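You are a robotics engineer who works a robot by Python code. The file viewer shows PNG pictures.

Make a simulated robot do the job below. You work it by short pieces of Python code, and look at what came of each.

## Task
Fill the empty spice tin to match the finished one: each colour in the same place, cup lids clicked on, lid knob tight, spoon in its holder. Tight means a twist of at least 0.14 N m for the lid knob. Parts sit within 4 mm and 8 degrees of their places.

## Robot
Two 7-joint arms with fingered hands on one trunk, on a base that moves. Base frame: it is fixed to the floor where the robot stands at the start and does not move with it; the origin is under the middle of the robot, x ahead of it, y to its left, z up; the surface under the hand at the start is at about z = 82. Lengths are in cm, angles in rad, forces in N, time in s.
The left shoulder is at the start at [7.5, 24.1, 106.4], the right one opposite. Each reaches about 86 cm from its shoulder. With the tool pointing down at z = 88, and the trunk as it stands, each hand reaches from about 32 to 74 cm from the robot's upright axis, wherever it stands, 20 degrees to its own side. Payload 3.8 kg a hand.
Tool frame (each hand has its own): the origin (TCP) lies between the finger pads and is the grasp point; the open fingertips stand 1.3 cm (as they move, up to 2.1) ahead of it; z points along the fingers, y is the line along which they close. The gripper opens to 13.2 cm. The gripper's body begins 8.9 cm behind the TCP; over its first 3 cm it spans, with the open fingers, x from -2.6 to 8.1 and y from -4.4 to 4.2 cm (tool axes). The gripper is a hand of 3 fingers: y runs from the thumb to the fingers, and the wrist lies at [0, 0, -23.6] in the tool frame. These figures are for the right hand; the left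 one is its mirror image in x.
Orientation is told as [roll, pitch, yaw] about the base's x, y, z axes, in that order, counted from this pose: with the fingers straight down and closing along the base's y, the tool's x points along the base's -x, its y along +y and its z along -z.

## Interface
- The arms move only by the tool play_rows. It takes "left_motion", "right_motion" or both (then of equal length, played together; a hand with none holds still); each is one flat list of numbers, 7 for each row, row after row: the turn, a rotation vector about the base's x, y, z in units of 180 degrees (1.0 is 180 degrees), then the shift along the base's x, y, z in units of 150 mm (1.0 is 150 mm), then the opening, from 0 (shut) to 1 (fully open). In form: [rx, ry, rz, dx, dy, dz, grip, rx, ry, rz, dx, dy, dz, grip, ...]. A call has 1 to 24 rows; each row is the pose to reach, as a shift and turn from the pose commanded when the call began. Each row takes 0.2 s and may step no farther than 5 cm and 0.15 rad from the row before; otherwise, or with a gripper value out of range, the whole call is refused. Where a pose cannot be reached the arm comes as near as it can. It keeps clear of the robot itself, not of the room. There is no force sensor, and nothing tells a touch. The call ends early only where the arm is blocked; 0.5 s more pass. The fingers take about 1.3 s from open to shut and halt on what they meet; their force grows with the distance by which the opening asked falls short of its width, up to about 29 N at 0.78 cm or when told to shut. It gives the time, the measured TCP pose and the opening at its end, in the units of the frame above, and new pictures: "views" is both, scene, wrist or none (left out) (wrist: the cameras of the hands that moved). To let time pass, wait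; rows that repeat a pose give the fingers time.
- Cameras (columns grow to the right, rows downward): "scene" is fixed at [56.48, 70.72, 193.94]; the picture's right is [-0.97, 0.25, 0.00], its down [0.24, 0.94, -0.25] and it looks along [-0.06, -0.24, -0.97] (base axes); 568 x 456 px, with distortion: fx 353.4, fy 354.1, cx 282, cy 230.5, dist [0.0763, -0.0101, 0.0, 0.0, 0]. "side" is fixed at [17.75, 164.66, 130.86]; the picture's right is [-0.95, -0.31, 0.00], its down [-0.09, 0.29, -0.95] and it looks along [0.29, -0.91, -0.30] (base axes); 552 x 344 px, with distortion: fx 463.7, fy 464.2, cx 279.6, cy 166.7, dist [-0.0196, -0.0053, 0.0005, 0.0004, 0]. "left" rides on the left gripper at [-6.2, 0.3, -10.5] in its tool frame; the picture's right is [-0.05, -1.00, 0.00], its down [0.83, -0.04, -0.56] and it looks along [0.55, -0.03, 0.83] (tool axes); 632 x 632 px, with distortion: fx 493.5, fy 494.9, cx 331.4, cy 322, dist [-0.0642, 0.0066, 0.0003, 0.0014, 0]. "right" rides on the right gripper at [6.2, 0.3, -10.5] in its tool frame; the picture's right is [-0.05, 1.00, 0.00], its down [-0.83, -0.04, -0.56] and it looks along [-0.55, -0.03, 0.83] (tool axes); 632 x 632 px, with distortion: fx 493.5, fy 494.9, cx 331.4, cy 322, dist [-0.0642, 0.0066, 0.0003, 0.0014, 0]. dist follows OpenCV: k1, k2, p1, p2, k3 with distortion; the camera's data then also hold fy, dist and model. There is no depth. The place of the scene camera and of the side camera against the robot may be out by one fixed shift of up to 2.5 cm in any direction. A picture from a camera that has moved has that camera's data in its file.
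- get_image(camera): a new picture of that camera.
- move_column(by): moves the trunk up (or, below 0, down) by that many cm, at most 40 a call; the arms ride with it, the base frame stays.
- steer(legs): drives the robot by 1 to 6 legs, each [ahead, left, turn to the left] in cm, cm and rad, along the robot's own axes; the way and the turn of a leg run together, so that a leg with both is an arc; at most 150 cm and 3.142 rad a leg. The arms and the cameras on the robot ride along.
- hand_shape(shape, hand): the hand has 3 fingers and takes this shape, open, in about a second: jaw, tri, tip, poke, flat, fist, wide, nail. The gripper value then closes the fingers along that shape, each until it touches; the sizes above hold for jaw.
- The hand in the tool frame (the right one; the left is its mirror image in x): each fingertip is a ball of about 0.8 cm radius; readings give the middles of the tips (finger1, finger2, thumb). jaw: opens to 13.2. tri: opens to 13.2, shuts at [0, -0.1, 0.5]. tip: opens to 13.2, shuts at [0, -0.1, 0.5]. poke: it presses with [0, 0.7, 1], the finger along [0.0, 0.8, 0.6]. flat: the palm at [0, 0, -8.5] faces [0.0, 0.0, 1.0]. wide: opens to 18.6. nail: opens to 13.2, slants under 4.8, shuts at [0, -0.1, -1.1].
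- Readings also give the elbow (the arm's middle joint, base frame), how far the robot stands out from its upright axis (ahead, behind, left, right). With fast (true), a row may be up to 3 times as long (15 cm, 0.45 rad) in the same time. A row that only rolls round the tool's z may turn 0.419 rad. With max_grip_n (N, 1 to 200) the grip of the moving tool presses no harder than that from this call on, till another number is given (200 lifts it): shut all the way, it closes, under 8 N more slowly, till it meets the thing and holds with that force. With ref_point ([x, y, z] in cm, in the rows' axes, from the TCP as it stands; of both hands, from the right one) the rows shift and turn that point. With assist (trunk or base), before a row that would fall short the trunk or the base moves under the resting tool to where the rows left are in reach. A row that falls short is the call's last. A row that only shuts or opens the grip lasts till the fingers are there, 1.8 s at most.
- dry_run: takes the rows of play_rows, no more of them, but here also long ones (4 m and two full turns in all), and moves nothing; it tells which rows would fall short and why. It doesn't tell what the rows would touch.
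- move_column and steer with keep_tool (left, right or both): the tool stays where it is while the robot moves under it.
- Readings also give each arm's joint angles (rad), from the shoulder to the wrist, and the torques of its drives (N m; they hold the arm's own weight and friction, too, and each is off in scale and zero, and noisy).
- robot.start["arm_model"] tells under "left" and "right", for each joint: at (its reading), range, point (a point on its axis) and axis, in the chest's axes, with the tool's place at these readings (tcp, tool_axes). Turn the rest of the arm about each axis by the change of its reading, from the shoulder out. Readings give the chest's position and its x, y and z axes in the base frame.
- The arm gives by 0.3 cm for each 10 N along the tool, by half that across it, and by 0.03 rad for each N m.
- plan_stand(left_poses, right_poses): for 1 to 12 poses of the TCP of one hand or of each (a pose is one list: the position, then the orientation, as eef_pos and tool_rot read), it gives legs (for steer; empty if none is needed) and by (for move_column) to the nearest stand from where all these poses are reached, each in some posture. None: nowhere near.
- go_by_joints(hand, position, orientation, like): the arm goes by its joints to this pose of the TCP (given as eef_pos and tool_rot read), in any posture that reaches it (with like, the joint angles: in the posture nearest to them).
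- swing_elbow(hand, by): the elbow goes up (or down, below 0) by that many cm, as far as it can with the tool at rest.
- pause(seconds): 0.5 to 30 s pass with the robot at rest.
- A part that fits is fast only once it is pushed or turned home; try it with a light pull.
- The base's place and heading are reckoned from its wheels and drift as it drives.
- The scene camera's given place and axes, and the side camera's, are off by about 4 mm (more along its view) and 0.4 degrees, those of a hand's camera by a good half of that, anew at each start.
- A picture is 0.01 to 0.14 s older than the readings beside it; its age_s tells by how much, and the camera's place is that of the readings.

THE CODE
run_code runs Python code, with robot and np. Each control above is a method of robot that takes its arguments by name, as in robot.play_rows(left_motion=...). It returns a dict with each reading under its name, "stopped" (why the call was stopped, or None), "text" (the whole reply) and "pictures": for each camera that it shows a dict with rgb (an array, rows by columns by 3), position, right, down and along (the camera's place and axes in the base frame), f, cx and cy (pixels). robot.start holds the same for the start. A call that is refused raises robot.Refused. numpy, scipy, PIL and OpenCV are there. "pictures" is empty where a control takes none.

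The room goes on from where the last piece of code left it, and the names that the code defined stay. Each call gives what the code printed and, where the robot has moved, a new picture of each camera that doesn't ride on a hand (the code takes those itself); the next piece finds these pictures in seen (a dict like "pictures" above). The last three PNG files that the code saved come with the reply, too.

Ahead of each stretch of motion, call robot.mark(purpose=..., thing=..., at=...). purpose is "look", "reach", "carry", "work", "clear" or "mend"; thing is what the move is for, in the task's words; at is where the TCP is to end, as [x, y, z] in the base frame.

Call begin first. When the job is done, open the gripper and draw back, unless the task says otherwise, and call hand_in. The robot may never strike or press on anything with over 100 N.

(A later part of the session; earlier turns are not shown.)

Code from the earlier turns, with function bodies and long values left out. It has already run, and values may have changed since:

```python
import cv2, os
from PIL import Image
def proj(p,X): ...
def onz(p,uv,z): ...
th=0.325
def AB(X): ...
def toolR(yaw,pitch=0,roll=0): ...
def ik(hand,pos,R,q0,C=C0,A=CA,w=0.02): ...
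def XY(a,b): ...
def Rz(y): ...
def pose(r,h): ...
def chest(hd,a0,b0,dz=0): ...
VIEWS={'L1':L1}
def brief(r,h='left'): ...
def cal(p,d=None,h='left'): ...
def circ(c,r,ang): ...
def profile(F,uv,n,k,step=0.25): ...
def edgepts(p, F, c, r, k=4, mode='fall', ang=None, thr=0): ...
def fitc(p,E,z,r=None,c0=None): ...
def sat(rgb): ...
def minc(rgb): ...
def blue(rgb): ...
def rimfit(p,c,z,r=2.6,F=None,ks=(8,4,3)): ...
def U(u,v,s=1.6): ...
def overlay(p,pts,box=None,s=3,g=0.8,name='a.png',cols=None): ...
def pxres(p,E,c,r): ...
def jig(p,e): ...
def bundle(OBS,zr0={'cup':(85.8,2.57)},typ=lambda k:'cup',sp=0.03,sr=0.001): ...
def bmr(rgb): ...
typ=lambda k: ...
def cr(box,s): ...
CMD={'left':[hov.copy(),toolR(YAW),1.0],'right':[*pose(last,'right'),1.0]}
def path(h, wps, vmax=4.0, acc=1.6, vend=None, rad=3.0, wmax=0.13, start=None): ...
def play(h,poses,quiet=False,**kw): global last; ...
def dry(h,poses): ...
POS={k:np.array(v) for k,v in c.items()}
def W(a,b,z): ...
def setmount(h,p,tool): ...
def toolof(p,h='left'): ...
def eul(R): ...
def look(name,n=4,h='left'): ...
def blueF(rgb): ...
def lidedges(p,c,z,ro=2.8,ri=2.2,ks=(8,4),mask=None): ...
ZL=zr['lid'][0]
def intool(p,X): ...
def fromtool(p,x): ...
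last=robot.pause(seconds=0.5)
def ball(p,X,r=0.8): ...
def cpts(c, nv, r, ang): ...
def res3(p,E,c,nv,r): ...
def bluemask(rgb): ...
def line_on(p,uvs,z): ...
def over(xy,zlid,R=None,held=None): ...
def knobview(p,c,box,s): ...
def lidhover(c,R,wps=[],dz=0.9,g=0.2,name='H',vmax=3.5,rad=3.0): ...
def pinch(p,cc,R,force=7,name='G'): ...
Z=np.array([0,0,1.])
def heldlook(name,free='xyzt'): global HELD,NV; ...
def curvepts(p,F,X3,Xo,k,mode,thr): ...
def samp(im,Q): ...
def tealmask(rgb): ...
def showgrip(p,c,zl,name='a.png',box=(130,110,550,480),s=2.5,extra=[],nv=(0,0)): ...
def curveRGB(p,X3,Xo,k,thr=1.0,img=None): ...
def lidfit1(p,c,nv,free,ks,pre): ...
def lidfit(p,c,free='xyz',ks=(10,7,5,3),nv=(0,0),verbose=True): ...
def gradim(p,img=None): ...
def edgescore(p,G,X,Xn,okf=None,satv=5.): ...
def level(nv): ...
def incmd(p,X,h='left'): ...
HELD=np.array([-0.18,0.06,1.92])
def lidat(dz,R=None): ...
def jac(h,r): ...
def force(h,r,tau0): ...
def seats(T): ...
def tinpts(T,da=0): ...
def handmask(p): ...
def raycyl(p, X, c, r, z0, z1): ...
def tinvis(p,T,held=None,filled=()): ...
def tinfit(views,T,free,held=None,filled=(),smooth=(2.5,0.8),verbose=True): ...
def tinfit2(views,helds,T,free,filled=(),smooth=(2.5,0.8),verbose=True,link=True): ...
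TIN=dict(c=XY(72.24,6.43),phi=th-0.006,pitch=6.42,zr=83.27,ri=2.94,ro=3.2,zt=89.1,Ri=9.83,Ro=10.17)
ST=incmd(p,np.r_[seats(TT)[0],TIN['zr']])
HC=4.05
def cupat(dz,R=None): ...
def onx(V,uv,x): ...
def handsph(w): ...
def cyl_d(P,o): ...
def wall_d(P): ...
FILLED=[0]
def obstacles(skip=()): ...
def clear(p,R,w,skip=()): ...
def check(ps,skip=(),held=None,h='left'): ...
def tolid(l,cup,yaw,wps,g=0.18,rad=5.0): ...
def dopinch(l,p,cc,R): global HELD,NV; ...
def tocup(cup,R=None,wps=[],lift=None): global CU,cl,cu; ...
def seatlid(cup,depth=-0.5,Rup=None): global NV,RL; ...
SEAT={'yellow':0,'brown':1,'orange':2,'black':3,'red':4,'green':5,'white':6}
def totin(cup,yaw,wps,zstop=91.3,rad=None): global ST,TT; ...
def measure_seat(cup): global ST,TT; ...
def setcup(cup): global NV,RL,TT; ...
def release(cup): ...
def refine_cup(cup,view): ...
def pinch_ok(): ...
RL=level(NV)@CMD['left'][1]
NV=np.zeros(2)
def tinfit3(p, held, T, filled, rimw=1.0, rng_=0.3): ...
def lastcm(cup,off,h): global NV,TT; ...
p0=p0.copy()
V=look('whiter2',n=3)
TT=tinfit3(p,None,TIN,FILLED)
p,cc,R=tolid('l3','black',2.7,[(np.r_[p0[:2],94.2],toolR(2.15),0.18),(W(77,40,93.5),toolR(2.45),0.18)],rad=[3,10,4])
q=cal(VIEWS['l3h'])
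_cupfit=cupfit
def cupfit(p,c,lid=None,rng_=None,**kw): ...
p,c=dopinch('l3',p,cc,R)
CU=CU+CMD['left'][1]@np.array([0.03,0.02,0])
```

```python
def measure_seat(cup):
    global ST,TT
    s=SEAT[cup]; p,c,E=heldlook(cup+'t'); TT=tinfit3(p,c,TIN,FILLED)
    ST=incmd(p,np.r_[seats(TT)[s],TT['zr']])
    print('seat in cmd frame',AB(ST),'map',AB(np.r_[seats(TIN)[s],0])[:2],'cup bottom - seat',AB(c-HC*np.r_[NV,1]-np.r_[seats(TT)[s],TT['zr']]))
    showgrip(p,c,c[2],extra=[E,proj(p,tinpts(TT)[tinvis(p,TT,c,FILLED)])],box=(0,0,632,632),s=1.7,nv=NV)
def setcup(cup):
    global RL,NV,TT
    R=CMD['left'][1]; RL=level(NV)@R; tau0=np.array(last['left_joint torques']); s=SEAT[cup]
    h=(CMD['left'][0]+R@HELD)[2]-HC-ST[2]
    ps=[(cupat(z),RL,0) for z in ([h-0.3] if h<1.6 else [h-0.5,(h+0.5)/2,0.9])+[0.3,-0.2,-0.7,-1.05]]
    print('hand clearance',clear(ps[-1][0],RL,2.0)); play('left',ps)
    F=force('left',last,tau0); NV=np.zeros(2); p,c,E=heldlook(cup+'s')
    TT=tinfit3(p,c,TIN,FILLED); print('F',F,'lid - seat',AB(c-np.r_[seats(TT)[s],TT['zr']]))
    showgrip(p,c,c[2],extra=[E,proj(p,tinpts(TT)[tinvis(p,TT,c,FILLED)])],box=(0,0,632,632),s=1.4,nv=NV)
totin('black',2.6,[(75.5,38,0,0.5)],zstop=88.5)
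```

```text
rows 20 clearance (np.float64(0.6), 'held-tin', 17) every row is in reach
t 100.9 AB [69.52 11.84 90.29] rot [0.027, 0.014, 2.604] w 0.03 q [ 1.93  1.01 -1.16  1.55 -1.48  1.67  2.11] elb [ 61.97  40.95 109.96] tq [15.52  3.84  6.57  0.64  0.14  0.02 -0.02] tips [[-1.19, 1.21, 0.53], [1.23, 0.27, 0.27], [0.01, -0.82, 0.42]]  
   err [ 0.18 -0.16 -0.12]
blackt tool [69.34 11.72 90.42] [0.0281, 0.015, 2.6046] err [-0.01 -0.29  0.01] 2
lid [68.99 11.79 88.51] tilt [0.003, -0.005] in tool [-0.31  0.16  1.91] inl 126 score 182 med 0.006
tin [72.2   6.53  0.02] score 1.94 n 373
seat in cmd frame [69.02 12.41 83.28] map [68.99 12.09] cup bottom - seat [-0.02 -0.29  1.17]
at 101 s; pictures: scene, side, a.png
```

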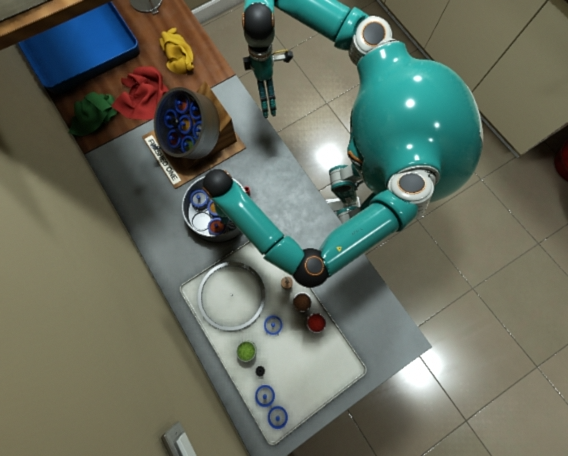

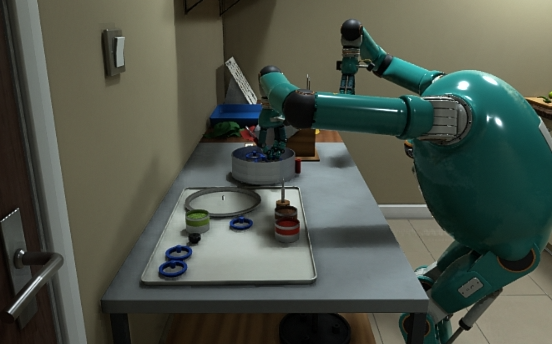

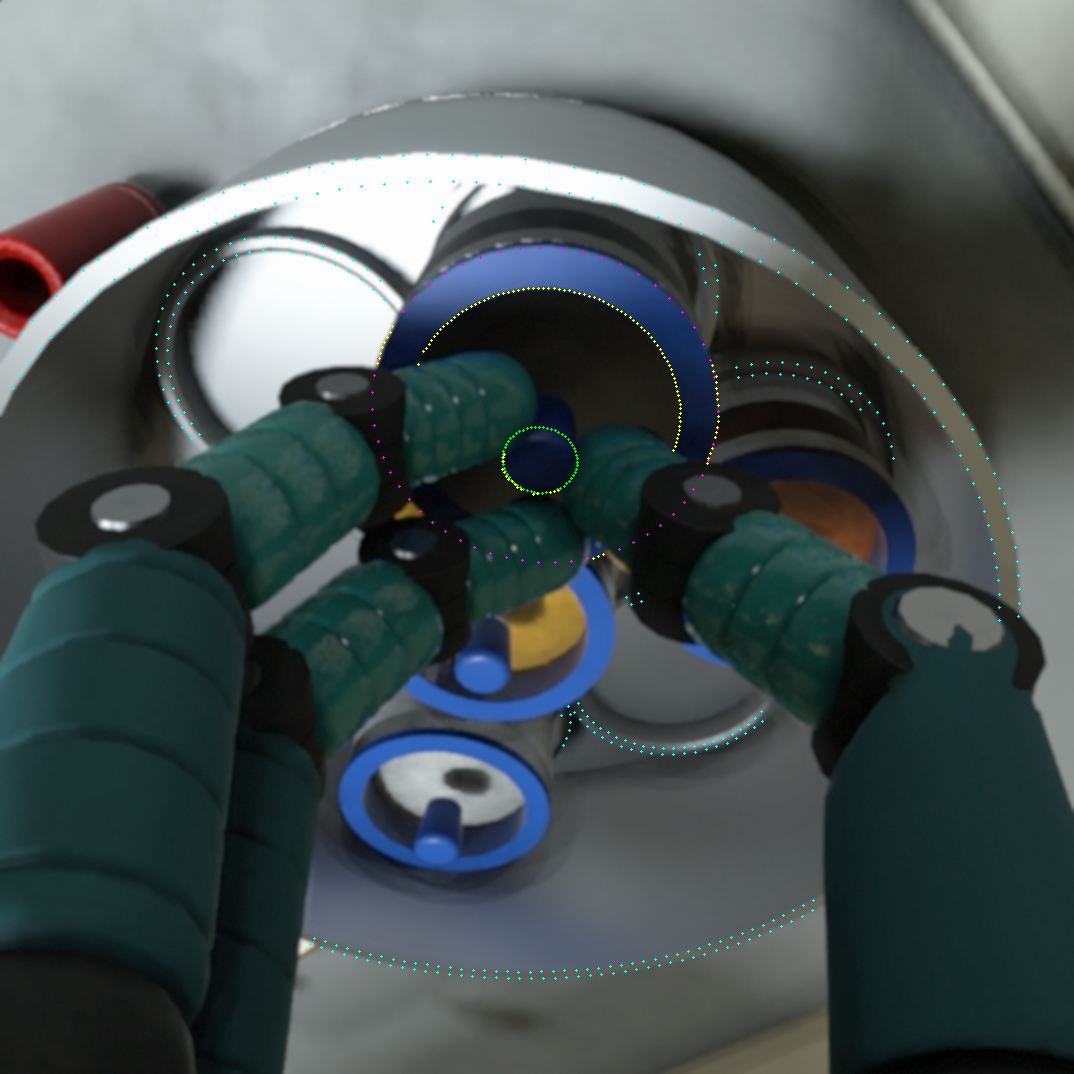

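```python
def damp(cup,f=0.7):
    global ST
    S=seats(TIN)[SEAT[cup]]; ST=np.r_[S+(ST[:2]-S)*f,ST[2]]
damp('black'); setcup('black')
```

```text
hand clearance (1.13, 'tin')
t 102.1 AB [69.36 12.24 88.47] rot [0.026, 0.025, 2.603] w 0.03 q [ 1.89  1.02 -1.16  1.58 -1.51  1.63  2.12] elb [ 61.96  41.89 109.02] tq [13.76  3.61  5.07  0.28 -0.25  0.   -0.02] tips [[-1.19, 1.21, 0.53], [1.23, 0.27, 0.27], [0.01, -0.82, 0.42]]  
   err [0.01 0.   0.28]
blacks tool [69.26 12.13 88.43] [0.0266, 0.0242, 2.603] err [-0.09 -0.11  0.24] 1
lid [68.89 12.2  86.63] tilt [0.005, -0.009] in tool [-0.34  0.18  1.8 ] inl 114 score 195 med 0.0051
tin [72.15  6.56 -0.02] score 1.82 n 339
F [ 1.5   0.44 -4.24] lid - seat [-0.06  0.07  3.38]
at 102 s; pictures: scene, side, a.png
```

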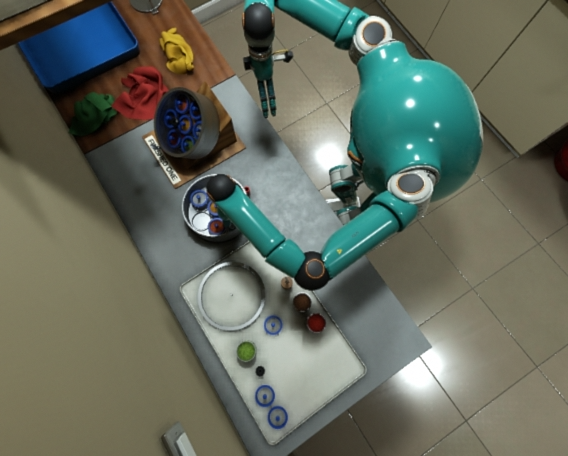

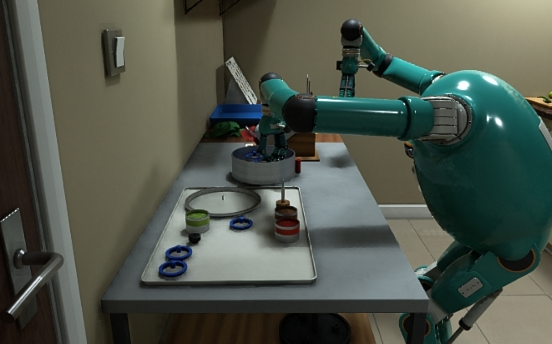

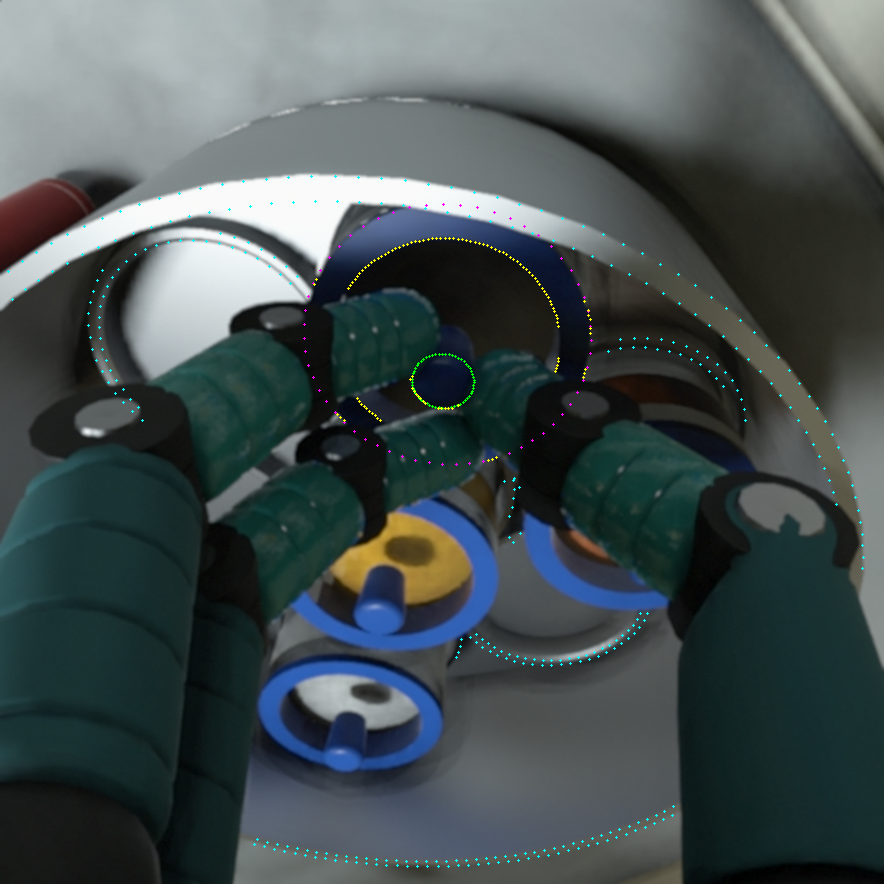

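```python
p0=release('black')
p,cc,R=tolid('l6','brown',1.5,[(np.r_[p0[:2],94.2],toolR(2.55),0.18),(W(75,30,93.8),toolR(1.85),0.18)],rad=[3,8,4])
```

```text
after release w 1.83 [[-1.25, 1.86, 0.64], [1.2, 1.71, 0.46], [0.05, -1.97, 0.37]]
blackr tool [69.35 12.13 91.28] [0.0252, 0.0244, 2.6028] err [ 0.   -0.11 -0.11] 1
lid [68.97 12.15 86.53] tilt [0.009, 0.002] in tool [-0.38  0.16  4.75] inl 241 score 238 med 0.0089
rows 15 clearance (2.31, 'tin', 0) every row is in reach
t 106.7 AB [76.55 46.5  85.66] rot [0.0, -0.005, 1.497] w 2.14 q [ 1.52  1.75 -1.14  1.59 -1.38  1.43  0.27] elb [ 51.43  62.09 112.91] tq [ 9.07  7.23  6.48 -0.03  0.05  0.08  0.11] tips [[-1.25, 1.86, 0.64], [1.2, 1.98, 0.51], [-0.01, -2.15, 0.41]]  
   err [ 0.06  0.06 -0.02]
l6h tool [76.53 46.34 85.66] [-0.0018, -0.0029, 1.496] err [ 0.05 -0.1  -0.02] 0
lid [76.74 46.5  82.93] tilt [0.0, 0.0] in tool [-0.21 -0.12  2.73] inl 203 score 256 med 0.0047
at 107 s; pictures: scene, side, b.png, a.png
```

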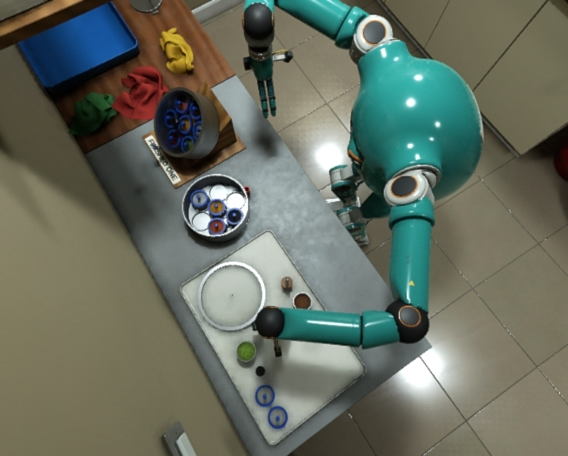

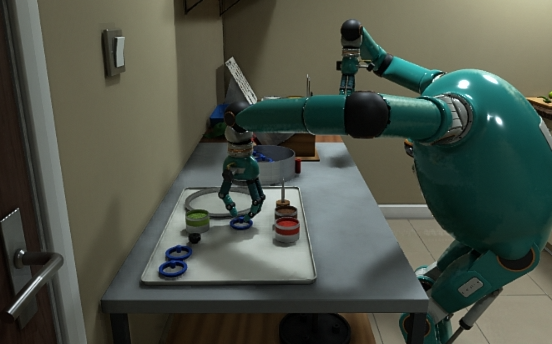

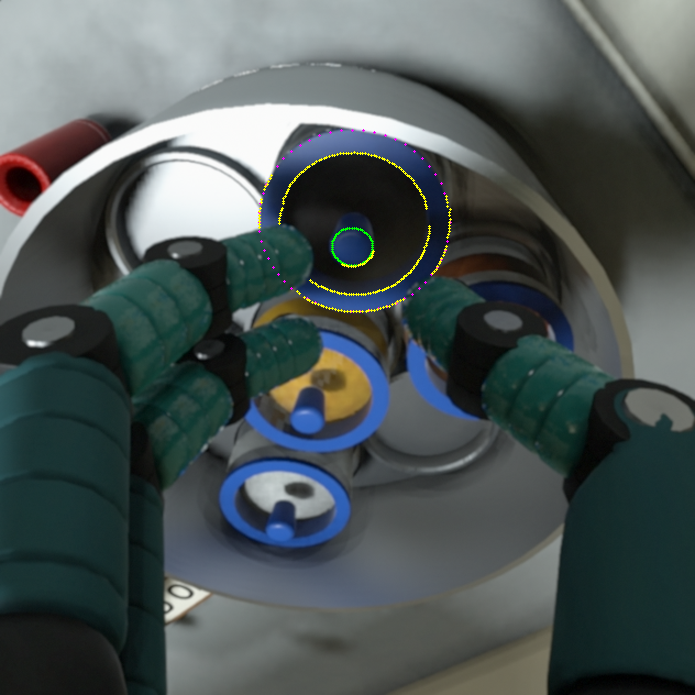

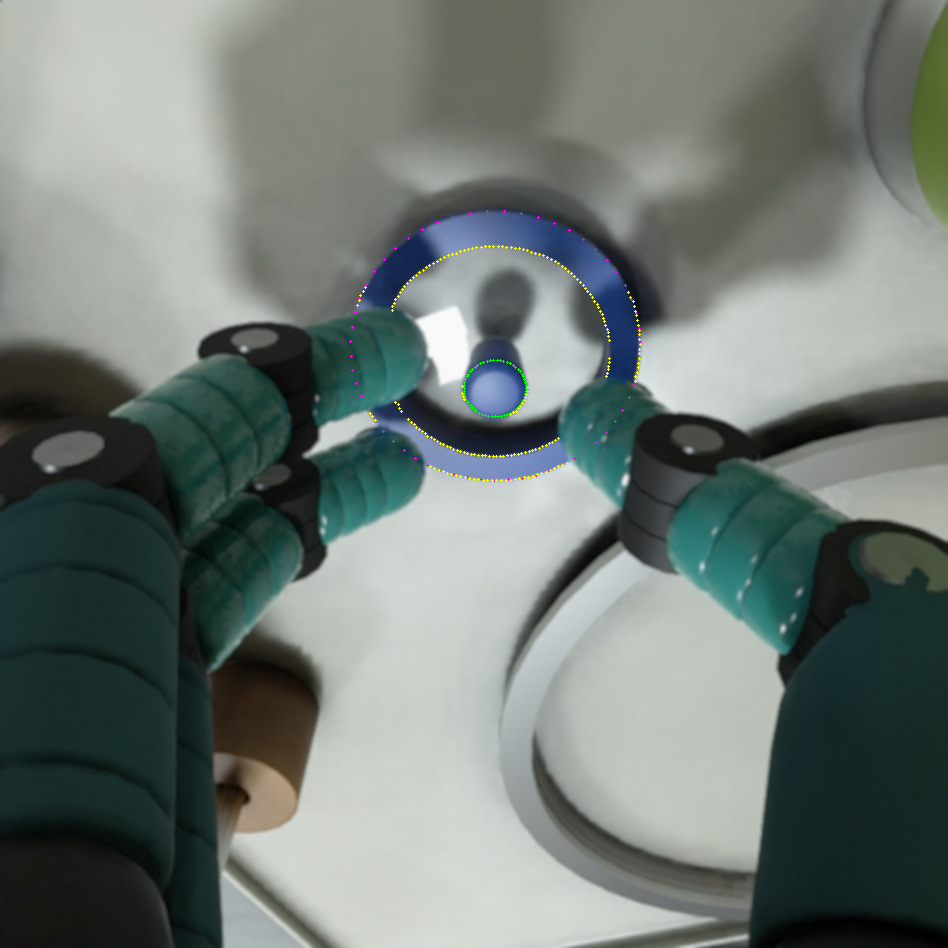

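```python
p,c=dopinch('l6',p,cc,R); pinch_ok(); os.replace('a.png','b.png')
tocup('brown',R=toolR(1.3))
```

```text
corr [-0.02 -0.16 -0.86]
t 108.8 AB [76.49 46.29 84.91] rot [-0.002, -0.005, 1.497] w 0.51 q [ 1.5   1.74 -1.15  1.6  -1.38  1.41  0.27] elb [ 51.19  62.37 112.65] tq [ 8.42  7.12  6.05 -0.14  0.1   0.05  0.02] tips [[-1.18, 1.22, 0.53], [1.21, 0.75, 0.51], [-0.03, -1.18, 0.39]]  
   err [0.03 0.01 0.09]
l6g tool [76.45 46.19 84.91] [-0.0025, -0.0007, 1.497] err [-0.02 -0.09  0.09] 2
lid [76.54 46.47 83.07] tilt [0.002, -0.006] in tool [-0.29  0.03  1.84] inl 144 score 237 med 0.0083
rows 9 clearance (np.float64(1.41), 'held-brown', 8) every row is in reach
t 111.0 AB [65.65 45.77 89.93] rot [-0.001, -0.002, 1.303] w 0.31 q [ 1.5   2.05 -1.08  2.05 -1.26  1.39  0.26] elb [ 43.99  66.06 118.39] tq [ 5.27  5.72  5.35 -1.5   0.18  0.06 -0.02] tips [[-1.19, 1.12, 0.53], [1.17, 0.29, 0.38], [0.02, -1.01, 0.36]]  
   err [ 0.06  0.15 -0.04]
browno tool [65.52 45.64 89.9 ] [0.0002, -0.0011, 1.3021] err [-0.07  0.02 -0.06] 3
lid [65.56 45.92 88.13] tilt [-0.037, 0.021] in tool [-0.25  0.13  1.78] inl 130 score 203 med 0.0071
cup [65.75 45.77 86.08] in tool [-0.23 -0.12  3.82] n 98 score 1.96
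cup in cmd frame [65.82 45.74 86.15] map [65.73 45.88 86.03] cup-lid [ 0.2  -0.16 -2.05]
at 111 s; pictures: scene, side, b.png, a.png
```

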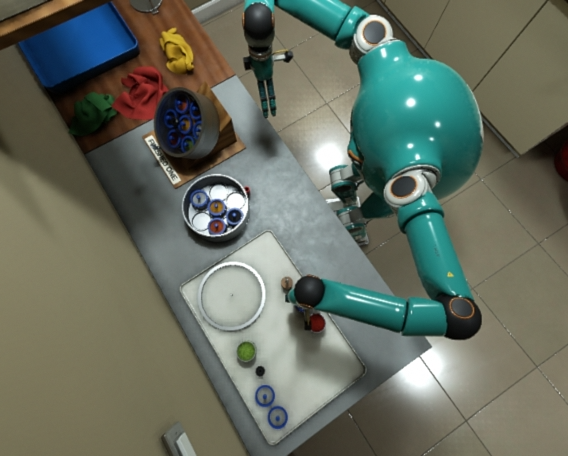

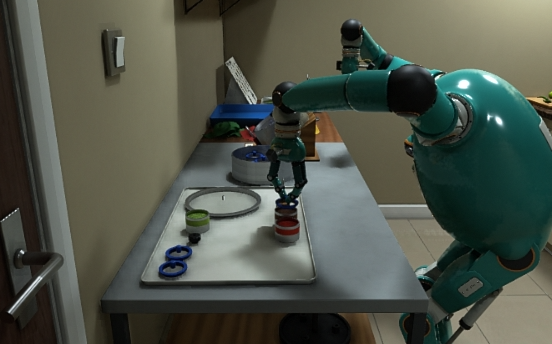

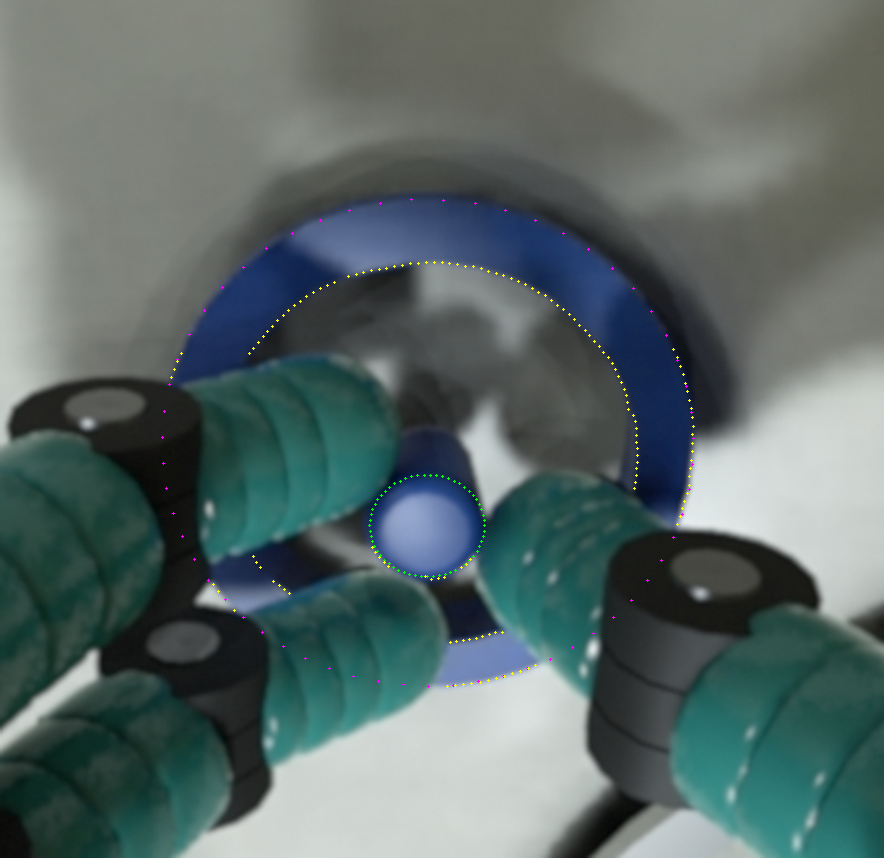

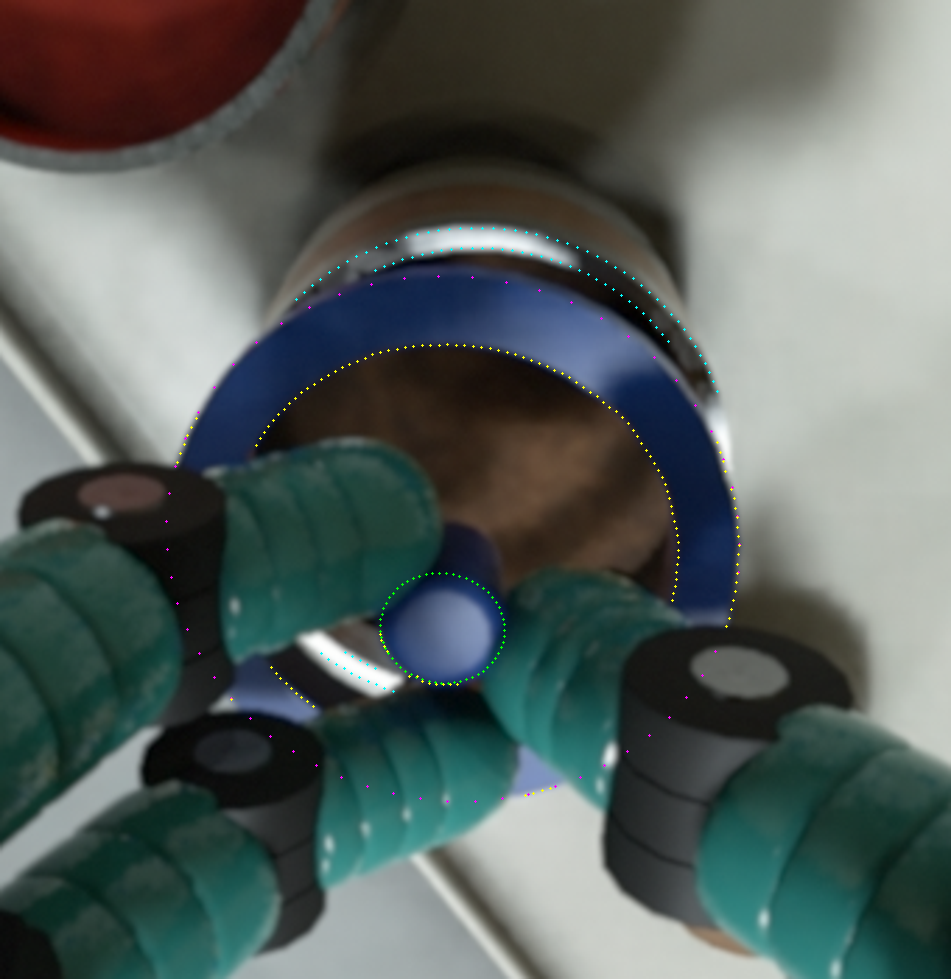

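```python
CU=CU+np.r_[(POS['brown']-CU[:2])*0.15,0]
seatlid('brown',depth=-0.6)
```

```text
t 112.7 AB [65.83 45.51 88.05] rot [0.032, -0.004, 1.304] w 0.48 q [ 1.46  1.99 -1.08  2.03 -1.29  1.39  0.28] elb [ 45.24  65.69 116.98] tq [ 0.9   3.36 -0.31  1.92  0.2  -0.03  0.05] tips [[-1.17, 1.23, 0.47], [1.17, 0.29, 0.38], [0.03, -0.97, 0.34]]  
   err [-0.01  0.07  0.74]
brownp tool [65.81 45.51 88.05] [0.0316, -0.0049, 1.3032] err [-0.03  0.06  0.73] 0
lid [65.72 45.89 86.36] tilt [-0.011, -0.004] in tool [-0.25  0.23  1.69] inl 128 score 199 med 0.009
press F [ -0.78  -0.2  -16.86] lid over rim 0.33
t 113.7 AB [66.07 45.35 89.  ] rot [0.023, 0.0, 1.301] w 0.37 q [ 1.47  2.   -1.07  2.03 -1.28  1.4   0.27] elb [ 45.24  65.64 117.37] tq [ 6.54  6.49  6.04 -0.98  0.13  0.09 -0.01] tips [[-1.23, 1.12, 0.52], [1.17, 0.29, 0.38], [0.03, -0.97, 0.34]]  
   err [ 0.18 -0.06  0.02]
brownu tool [65.87 45.47 88.87] [0.024, 0.0012, 1.3019] err [-0.02  0.06 -0.11] 0
lid [65.85 45.78 87.09] tilt [-0.023, 0.006] in tool [-0.25  0.15  1.79] inl 136 score 214 med 0.0084
at 114 s; pictures: scene, side, a.png
```

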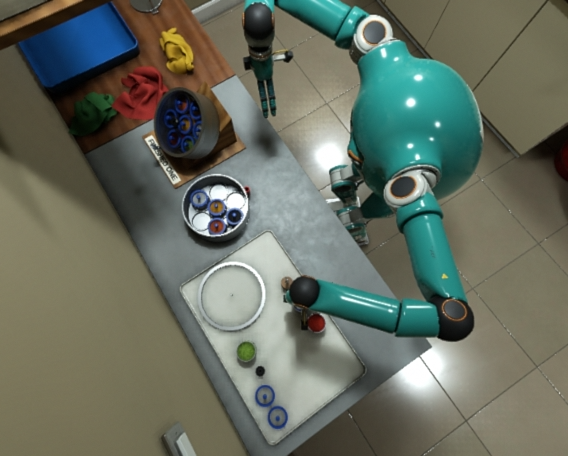

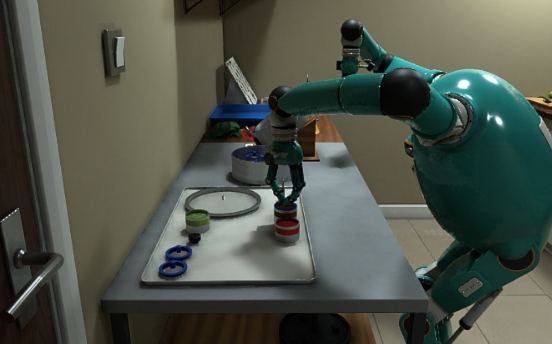

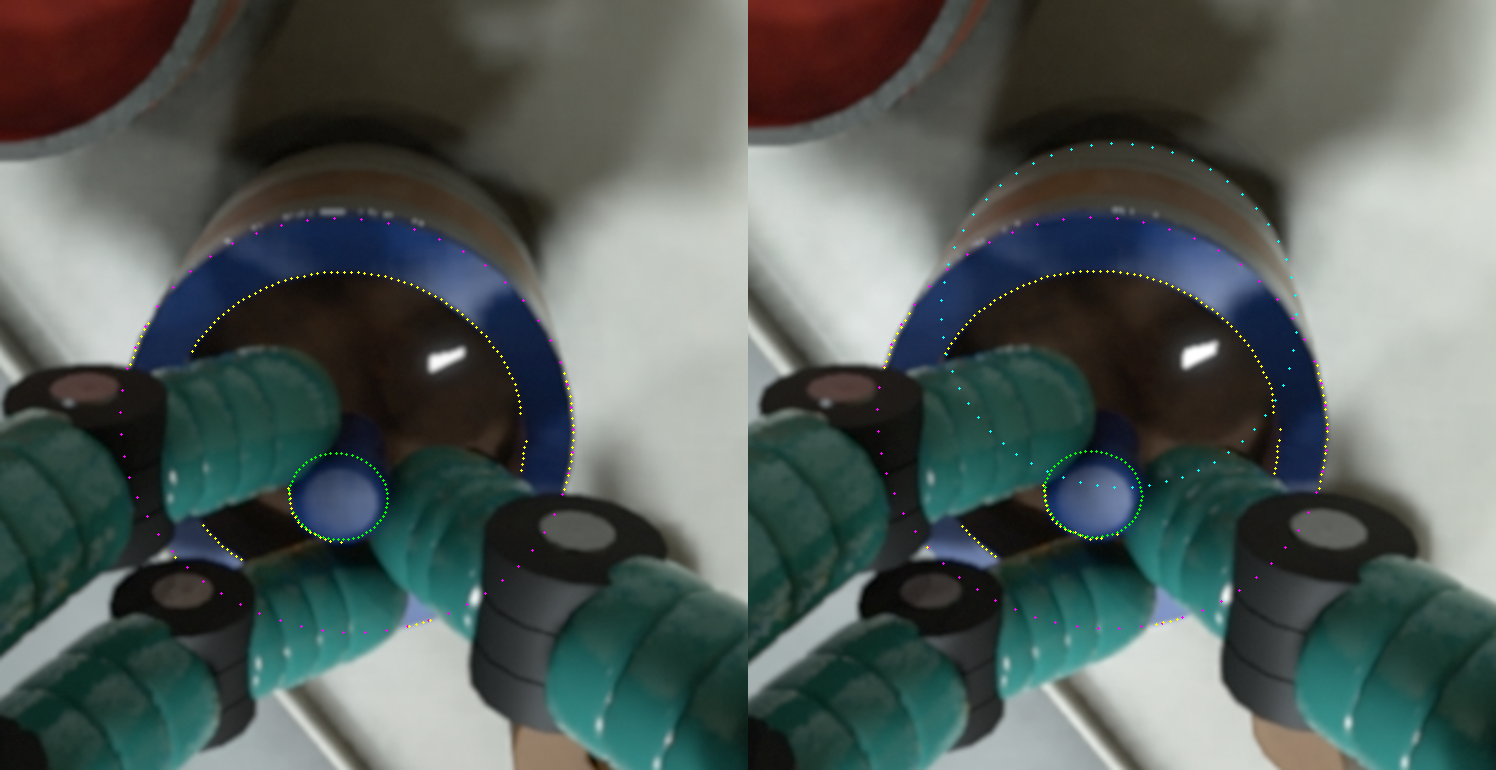

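```python
totin('brown',0.6,[(74,42,0,0.2)],zstop=88.5,rad=[3,6,2.6])
```

```text
rows 17 clearance (np.float64(0.61), 'held-tin', 14) every row is in reach
t 117.6 AB [78.41  6.22 90.33] rot [0.042, 0.007, 0.598] w 0.36 q [ 2.06  0.62 -1.24  0.72 -1.58  1.72 -0.32] elb [ 60.    28.12 110.72] tq [18.56  4.27  3.83  1.21  0.06  0.03  0.01] tips [[-1.23, 1.12, 0.52], [1.17, 0.29, 0.38], [-0.04, -1.03, 0.28]]  
   err [-0.03 -0.    0.05]
brownt tool [78.47  6.04 90.35] [0.0412, 0.0076, 0.5983] err [ 0.03 -0.18  0.07] 1
lid [78.67  6.3  88.56] tilt [-0.005, 0.012] in tool [-0.27  0.12  1.79] inl 118 score 201 med 0.007
tin [72.06  6.34 -0.02] score 2.05 n 384
seat in cmd frame [78.42  6.51 83.18] map [78.6  6.5] cup bottom - seat [ 0.21 -0.07  1.26]
at 118 s; pictures: scene, side, a.png
```

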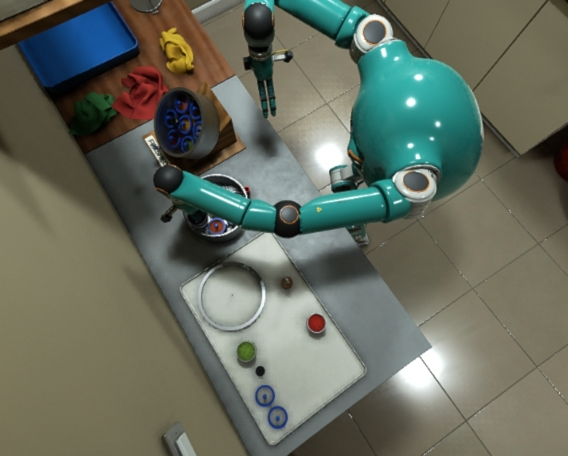

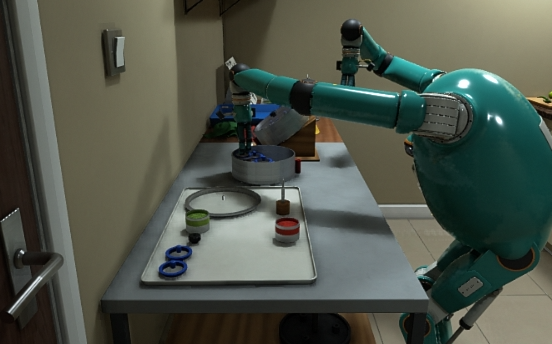

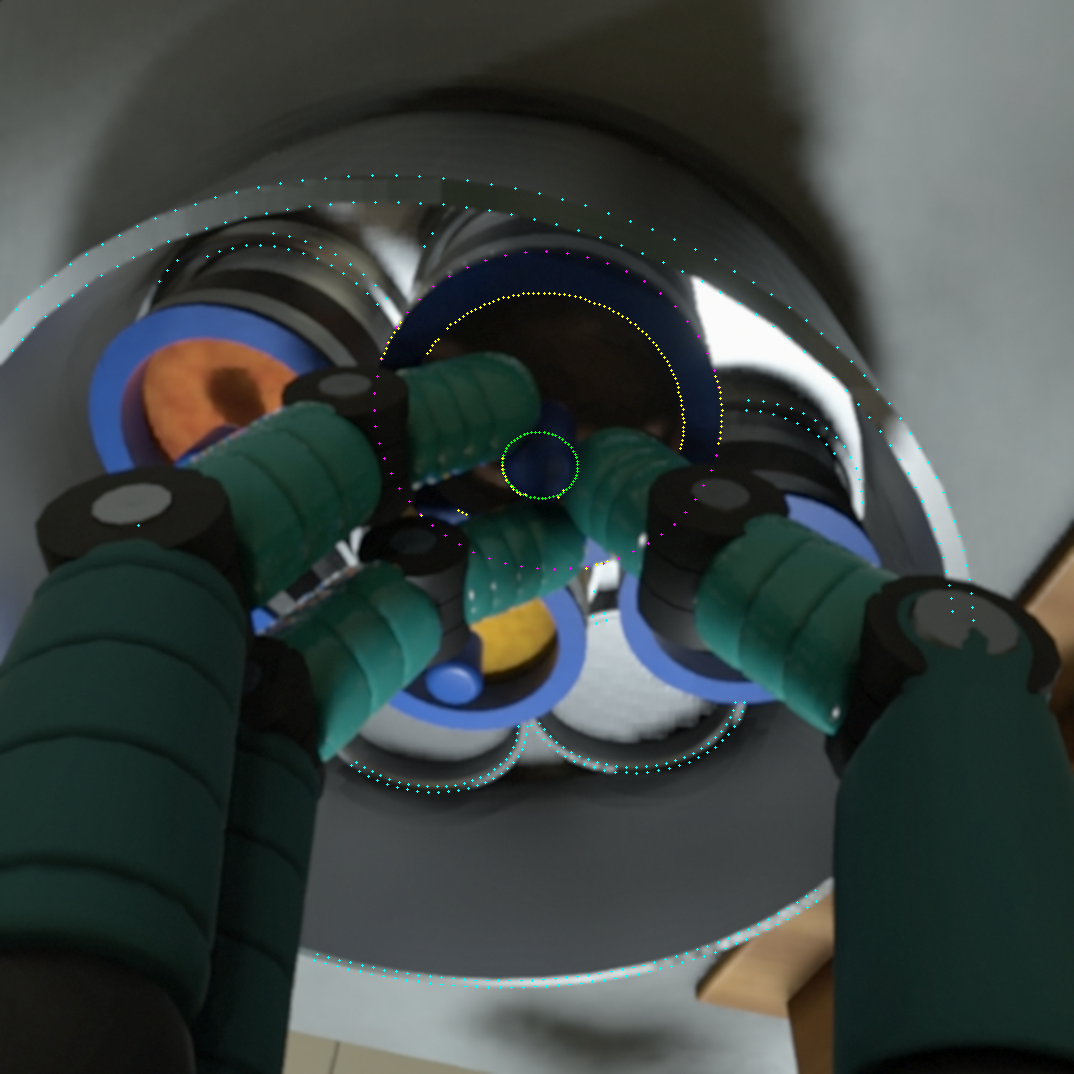

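```python
damp('brown',0.85); ST[2]=83.25; setcup('brown')
```

```text
hand clearance (1.02, 'tin')
t 118.9 AB [78.34  6.2  88.31] rot [0.056, 0.008, 0.601] w 0.34 q [ 2.03  0.61 -1.25  0.73 -1.59  1.7  -0.31] elb [ 60.05  27.74 109.78] tq [16.28  3.99  2.8   1.81  0.04 -0.12  0.08] tips [[-1.23, 1.12, 0.52], [1.17, 0.29, 0.38], [-0.12, -0.85, 0.29]]  
   err [ 0.07 -0.03  0.27]
browns tool [78.24  6.18 88.31] [0.0549, 0.0094, 0.5978] err [-0.03 -0.04  0.27] 1
lid [78.45  6.51 86.66] tilt [-0.024, -0.01] in tool [-0.31  0.17  1.65] inl 20 score 86 med 0.0109
tin [72.03  6.49 -0.02] score 2.04 n 349
F [ 0.37 -0.07 -4.02] lid - seat [0.   0.04 3.41]
at 119 s; pictures: scene, side, a.png
```

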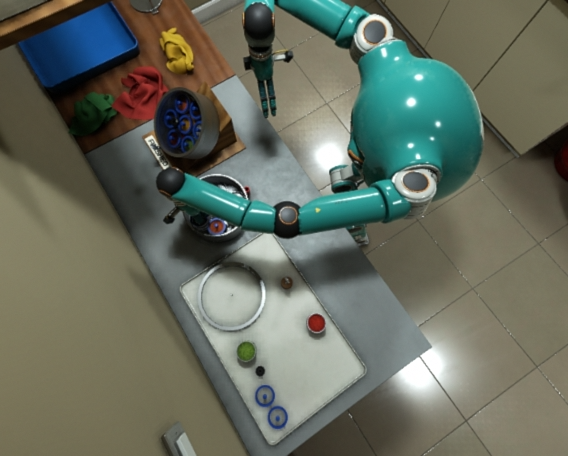

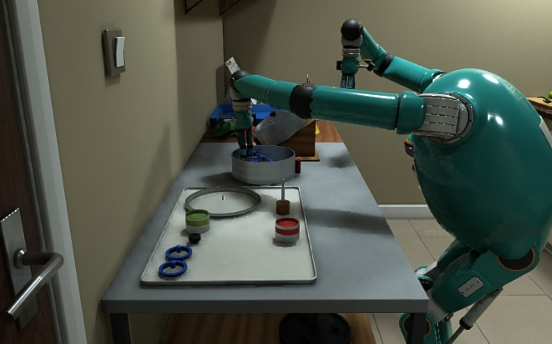

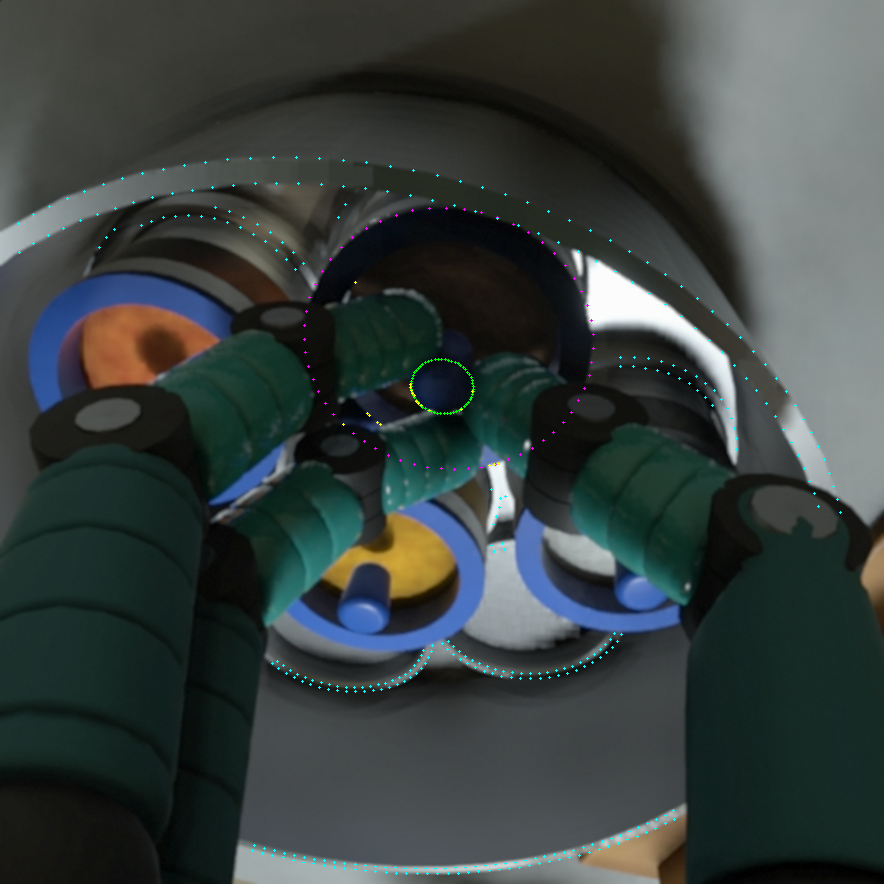

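```python
p0=release('brown'); os.replace('b.png','a.png')
print(last['robot x, y, heading'],last['chest position'],last['trunk travel left (down, up)'],last['right_eef_pos'])
tg2={'l2':(89,67.6,84.8,1.8),'l2h':(89,67.6,91,1.8),'l1':(89,61.2,84.8,1.8),'gr':(86.9,48.6,96,1.4),'sg':(69,1,97.6,1.1),'sr':(65.8,6.5,97.6,0.2),'cen':(72.2,6.5,95,1.8)}
for hd,a0,b0 in [(-0.425,11.5,27),(-0.425,11.5,30),(-0.55,11,29),(-0.55,11,32),(-0.65,10.5,32),(-0.65,10.5,34),(-0.8,10,36)]:
    C,A=chest(hd,a0,b0); out=[]
    for k,(a,b,z,y) in tg2.items():
        q,e=ik('left',W(a,b,z),toolR(y),np.array([1.6,1.2,-1.2,1.0,-1.4,1.6,0.3]),C,A); out.append('%s %.2f/%.1f'%(k,q[3],e))
    print(hd,a0,b0,out)
```

```text
after release w 1.9 [[-1.15, 1.8, 0.49], [1.21, 1.64, 0.51], [0.0, -1.91, 0.46]]
brownr tool [78.17  6.15 91.22] [0.0584, 0.0108, 0.599] err [-0.11 -0.08 -0.02] 0
lid [78.32  6.53 86.6 ] tilt [-0.016, -0.008] in tool [-0.3   0.05  4.63] inl 214 score 222 med 0.0127
[4.29, 23.96, -0.1] [8.6, 23.58, 107.21] [-37.2, 11.0] [43.79, 4.19, 103.51]
-0.425 11.5 27 ['l2 0.19/1.3', 'l2h 0.19/1.6', 'l1 0.38/0.0', 'gr 0.84/0.0', 'sg 0.67/0.0', 'sr 1.20/0.0', 'cen 0.90/0.0']
-0.425 11.5 30 ['l2 0.19/0.5', 'l2h 0.19/0.8', 'l1 0.55/0.0', 'gr 0.86/0.0', 'sg 0.19/0.3', 'sr 1.05/0.0', 'cen 0.68/0.0']
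-0.55 11 29 ['l2 0.19/0.2', 'l2h 0.19/0.6', 'l1 0.66/0.0', 'gr 0.98/0.0', 'sg 0.82/0.0', 'sr 1.28/0.0', 'cen 1.01/0.0']
-0.55 11 32 ['l2 0.49/0.0', 'l2h 0.39/0.0', 'l1 0.76/0.0', 'gr 0.99/0.0', 'sg 0.52/0.0', 'sr 1.14/0.0', 'cen 0.83/0.0']
-0.65 10.5 32 ['l2 0.53/0.0', 'l2h 0.45/0.0', 'l1 0.80/0.0', 'gr 1.06/0.0', 'sg 0.81/0.0', 'sr 1.28/0.0', 'cen 1.01/0.0']
-0.65 10.5 34 ['l2 0.64/0.0', 'l2h 0.58/0.0', 'l1 0.85/0.0', 'gr 1.06/0.0', 'sg 0.62/0.0', 'sr 1.18/0.0', 'cen 0.90/0.0']
-0.8 10 36 ['l2 0.75/0.0', 'l2h 0.69/0.0', 'l1 0.94/0.0', 'gr 1.15/0.0', 'sg 0.83/0.0', 'sr 1.30/0.0', 'cen 1.05/0.0']
at 120 s; pictures: scene, side, a.png
```

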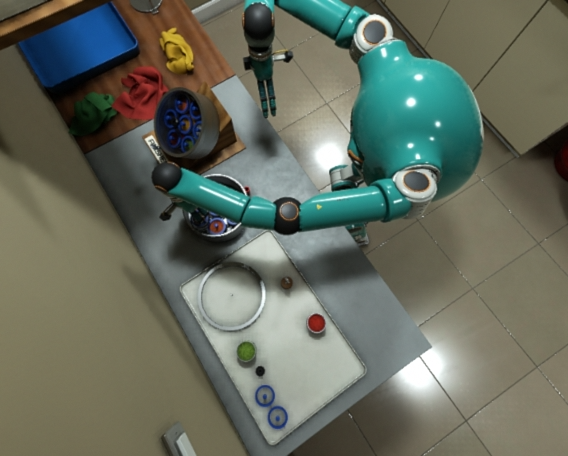

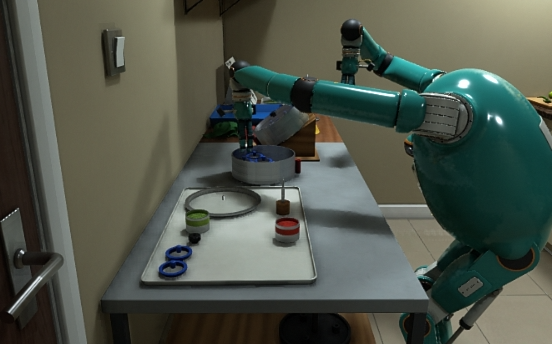

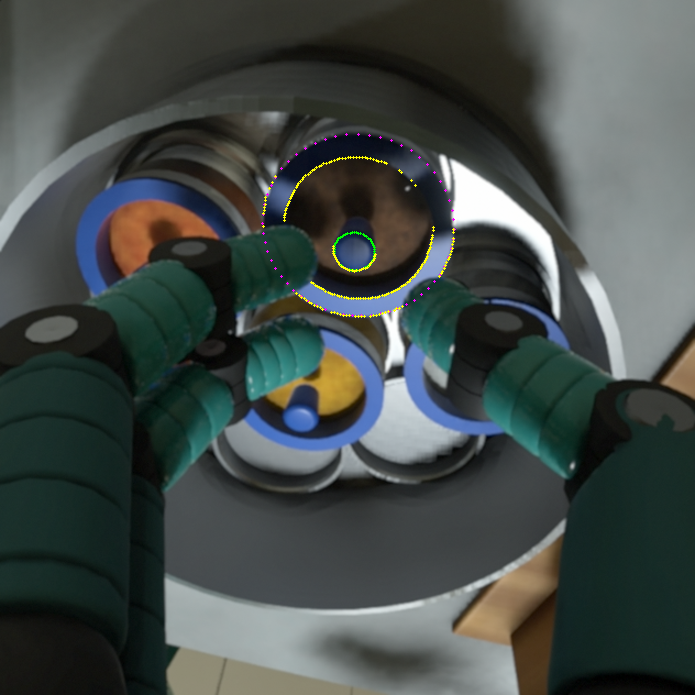

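```python
robot.mark(purpose='reach',thing='cup lid for the green cup',at=list(W(89,61.2,84.8)))
RY=toolR(1.8)
ps=path('left',[(np.r_[p0[:2],94.4],toolR(0.65),0.18),(W(81,35,94.5),toolR(1.4),0.18),(W(83,56,94),RY,0.18)],vmax=4.6,acc=1.4,rad=[3,8]); check(ps); play('left',ps)
M1=look('M1')
B1=XY(9.3,35.5); bx,by,bh=last['robot x, y, heading']; dh=(th-0.78)-bh
v=Rz(-(bh+dh/2))[:2,:2]@(B1-[bx,by])*(dh/2)/np.sin(dh/2); print(v,dh)
last=robot.steer(legs=[[float(v[0]),float(v[1]),float(dh)]],keep_tool='left'); print(last['text'])
M2=look('M2')
Image.fromarray(np.hstack([overlay(M1,[],None,1.3,name=None),overlay(M2,[],None,1.3,name=None)])).save('a.png')
```

```text
rows 15 clearance (2.44, 's1', 0) every row is in reach
t 123.6 AB [83.09 56.07 94.16] rot [0.001, 0.0, 1.797] w 2.31 q [ 1.77  1.66 -1.2   1.01 -1.41  1.7   0.13] elb [ 53.73  59.92 113.69] tq [ 9.78  5.08  4.77  0.69 -0.01  0.05  0.09] tips [[-1.16, 1.93, 0.45], [1.18, 1.98, 0.45], [0.04, -2.15, 0.48]]  
   err [0.09 0.07 0.16]
M1 tool [82.97 55.95 94.12] [0.0004, 0.0023, 1.7971] err [-0.03 -0.05  0.12] 1
[-10.07  10.36] -0.355
time_s: 127.2
left_eef_pos: [60.79, 79.66, 94.11]
left_tool_rot: [0.003, -0.001, 1.797]
left_gripper_width: 2.31
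left_shape: tip
left_fingertips: [[-1.16, 1.93, 0.45], [1.18, 1.98, 0.45], [0.04, -2.15, 0.48]]
left_joint angles: [1.583, 2.049, -1.264, 1.297, -1.204, 1.553, 0.354]
left_joint torques: [4.8, 6.46, 5.22, -1.37, 0.06, 0.06, 0.01]
left_elbow: [31.09, 80.51, 117.43]
right_eef_pos: [27.27, 4.32, 103.51]
right_tool_rot: [0.001, -0.005, -0.365]
right_gripper_width: 13.18
right_shape: jaw
right_fingertips: [[1.25, 7.34, 0.52], [-1.24, 7.4, 0.53], [0.0, -7.4, 0.38]]
right_joint angles: [1.979, 1.148, -0.77, 2.009, 1.965, -1.998, -0.227]
right_joint torques: [12.87, 3.35, 5.77, -1.97, 0.0, -0.06, 0.0]
right_elbow: [10.3, -16.29, 113.7]
trunk travel left (down, up): [-37.0, 11.1]
robot x, y, heading: [-2.76, 36.55, -0.456]
stands out: [45.1, 28.0, 73.5, 49.3]
chest position: [1.26, 34.93, 106.85]
chest axes: [[0.7986, -0.3908, -0.4578], [0.4396, 0.8982, 0.0002], [0.4111, -0.2014, 0.8891]]
M2 tool [82.98 55.94 94.08] [0.0041, 0.0013, 1.797] err [-0.02 -0.06  0.08] 0
at 127 s; pictures: scene, side, a.png
```

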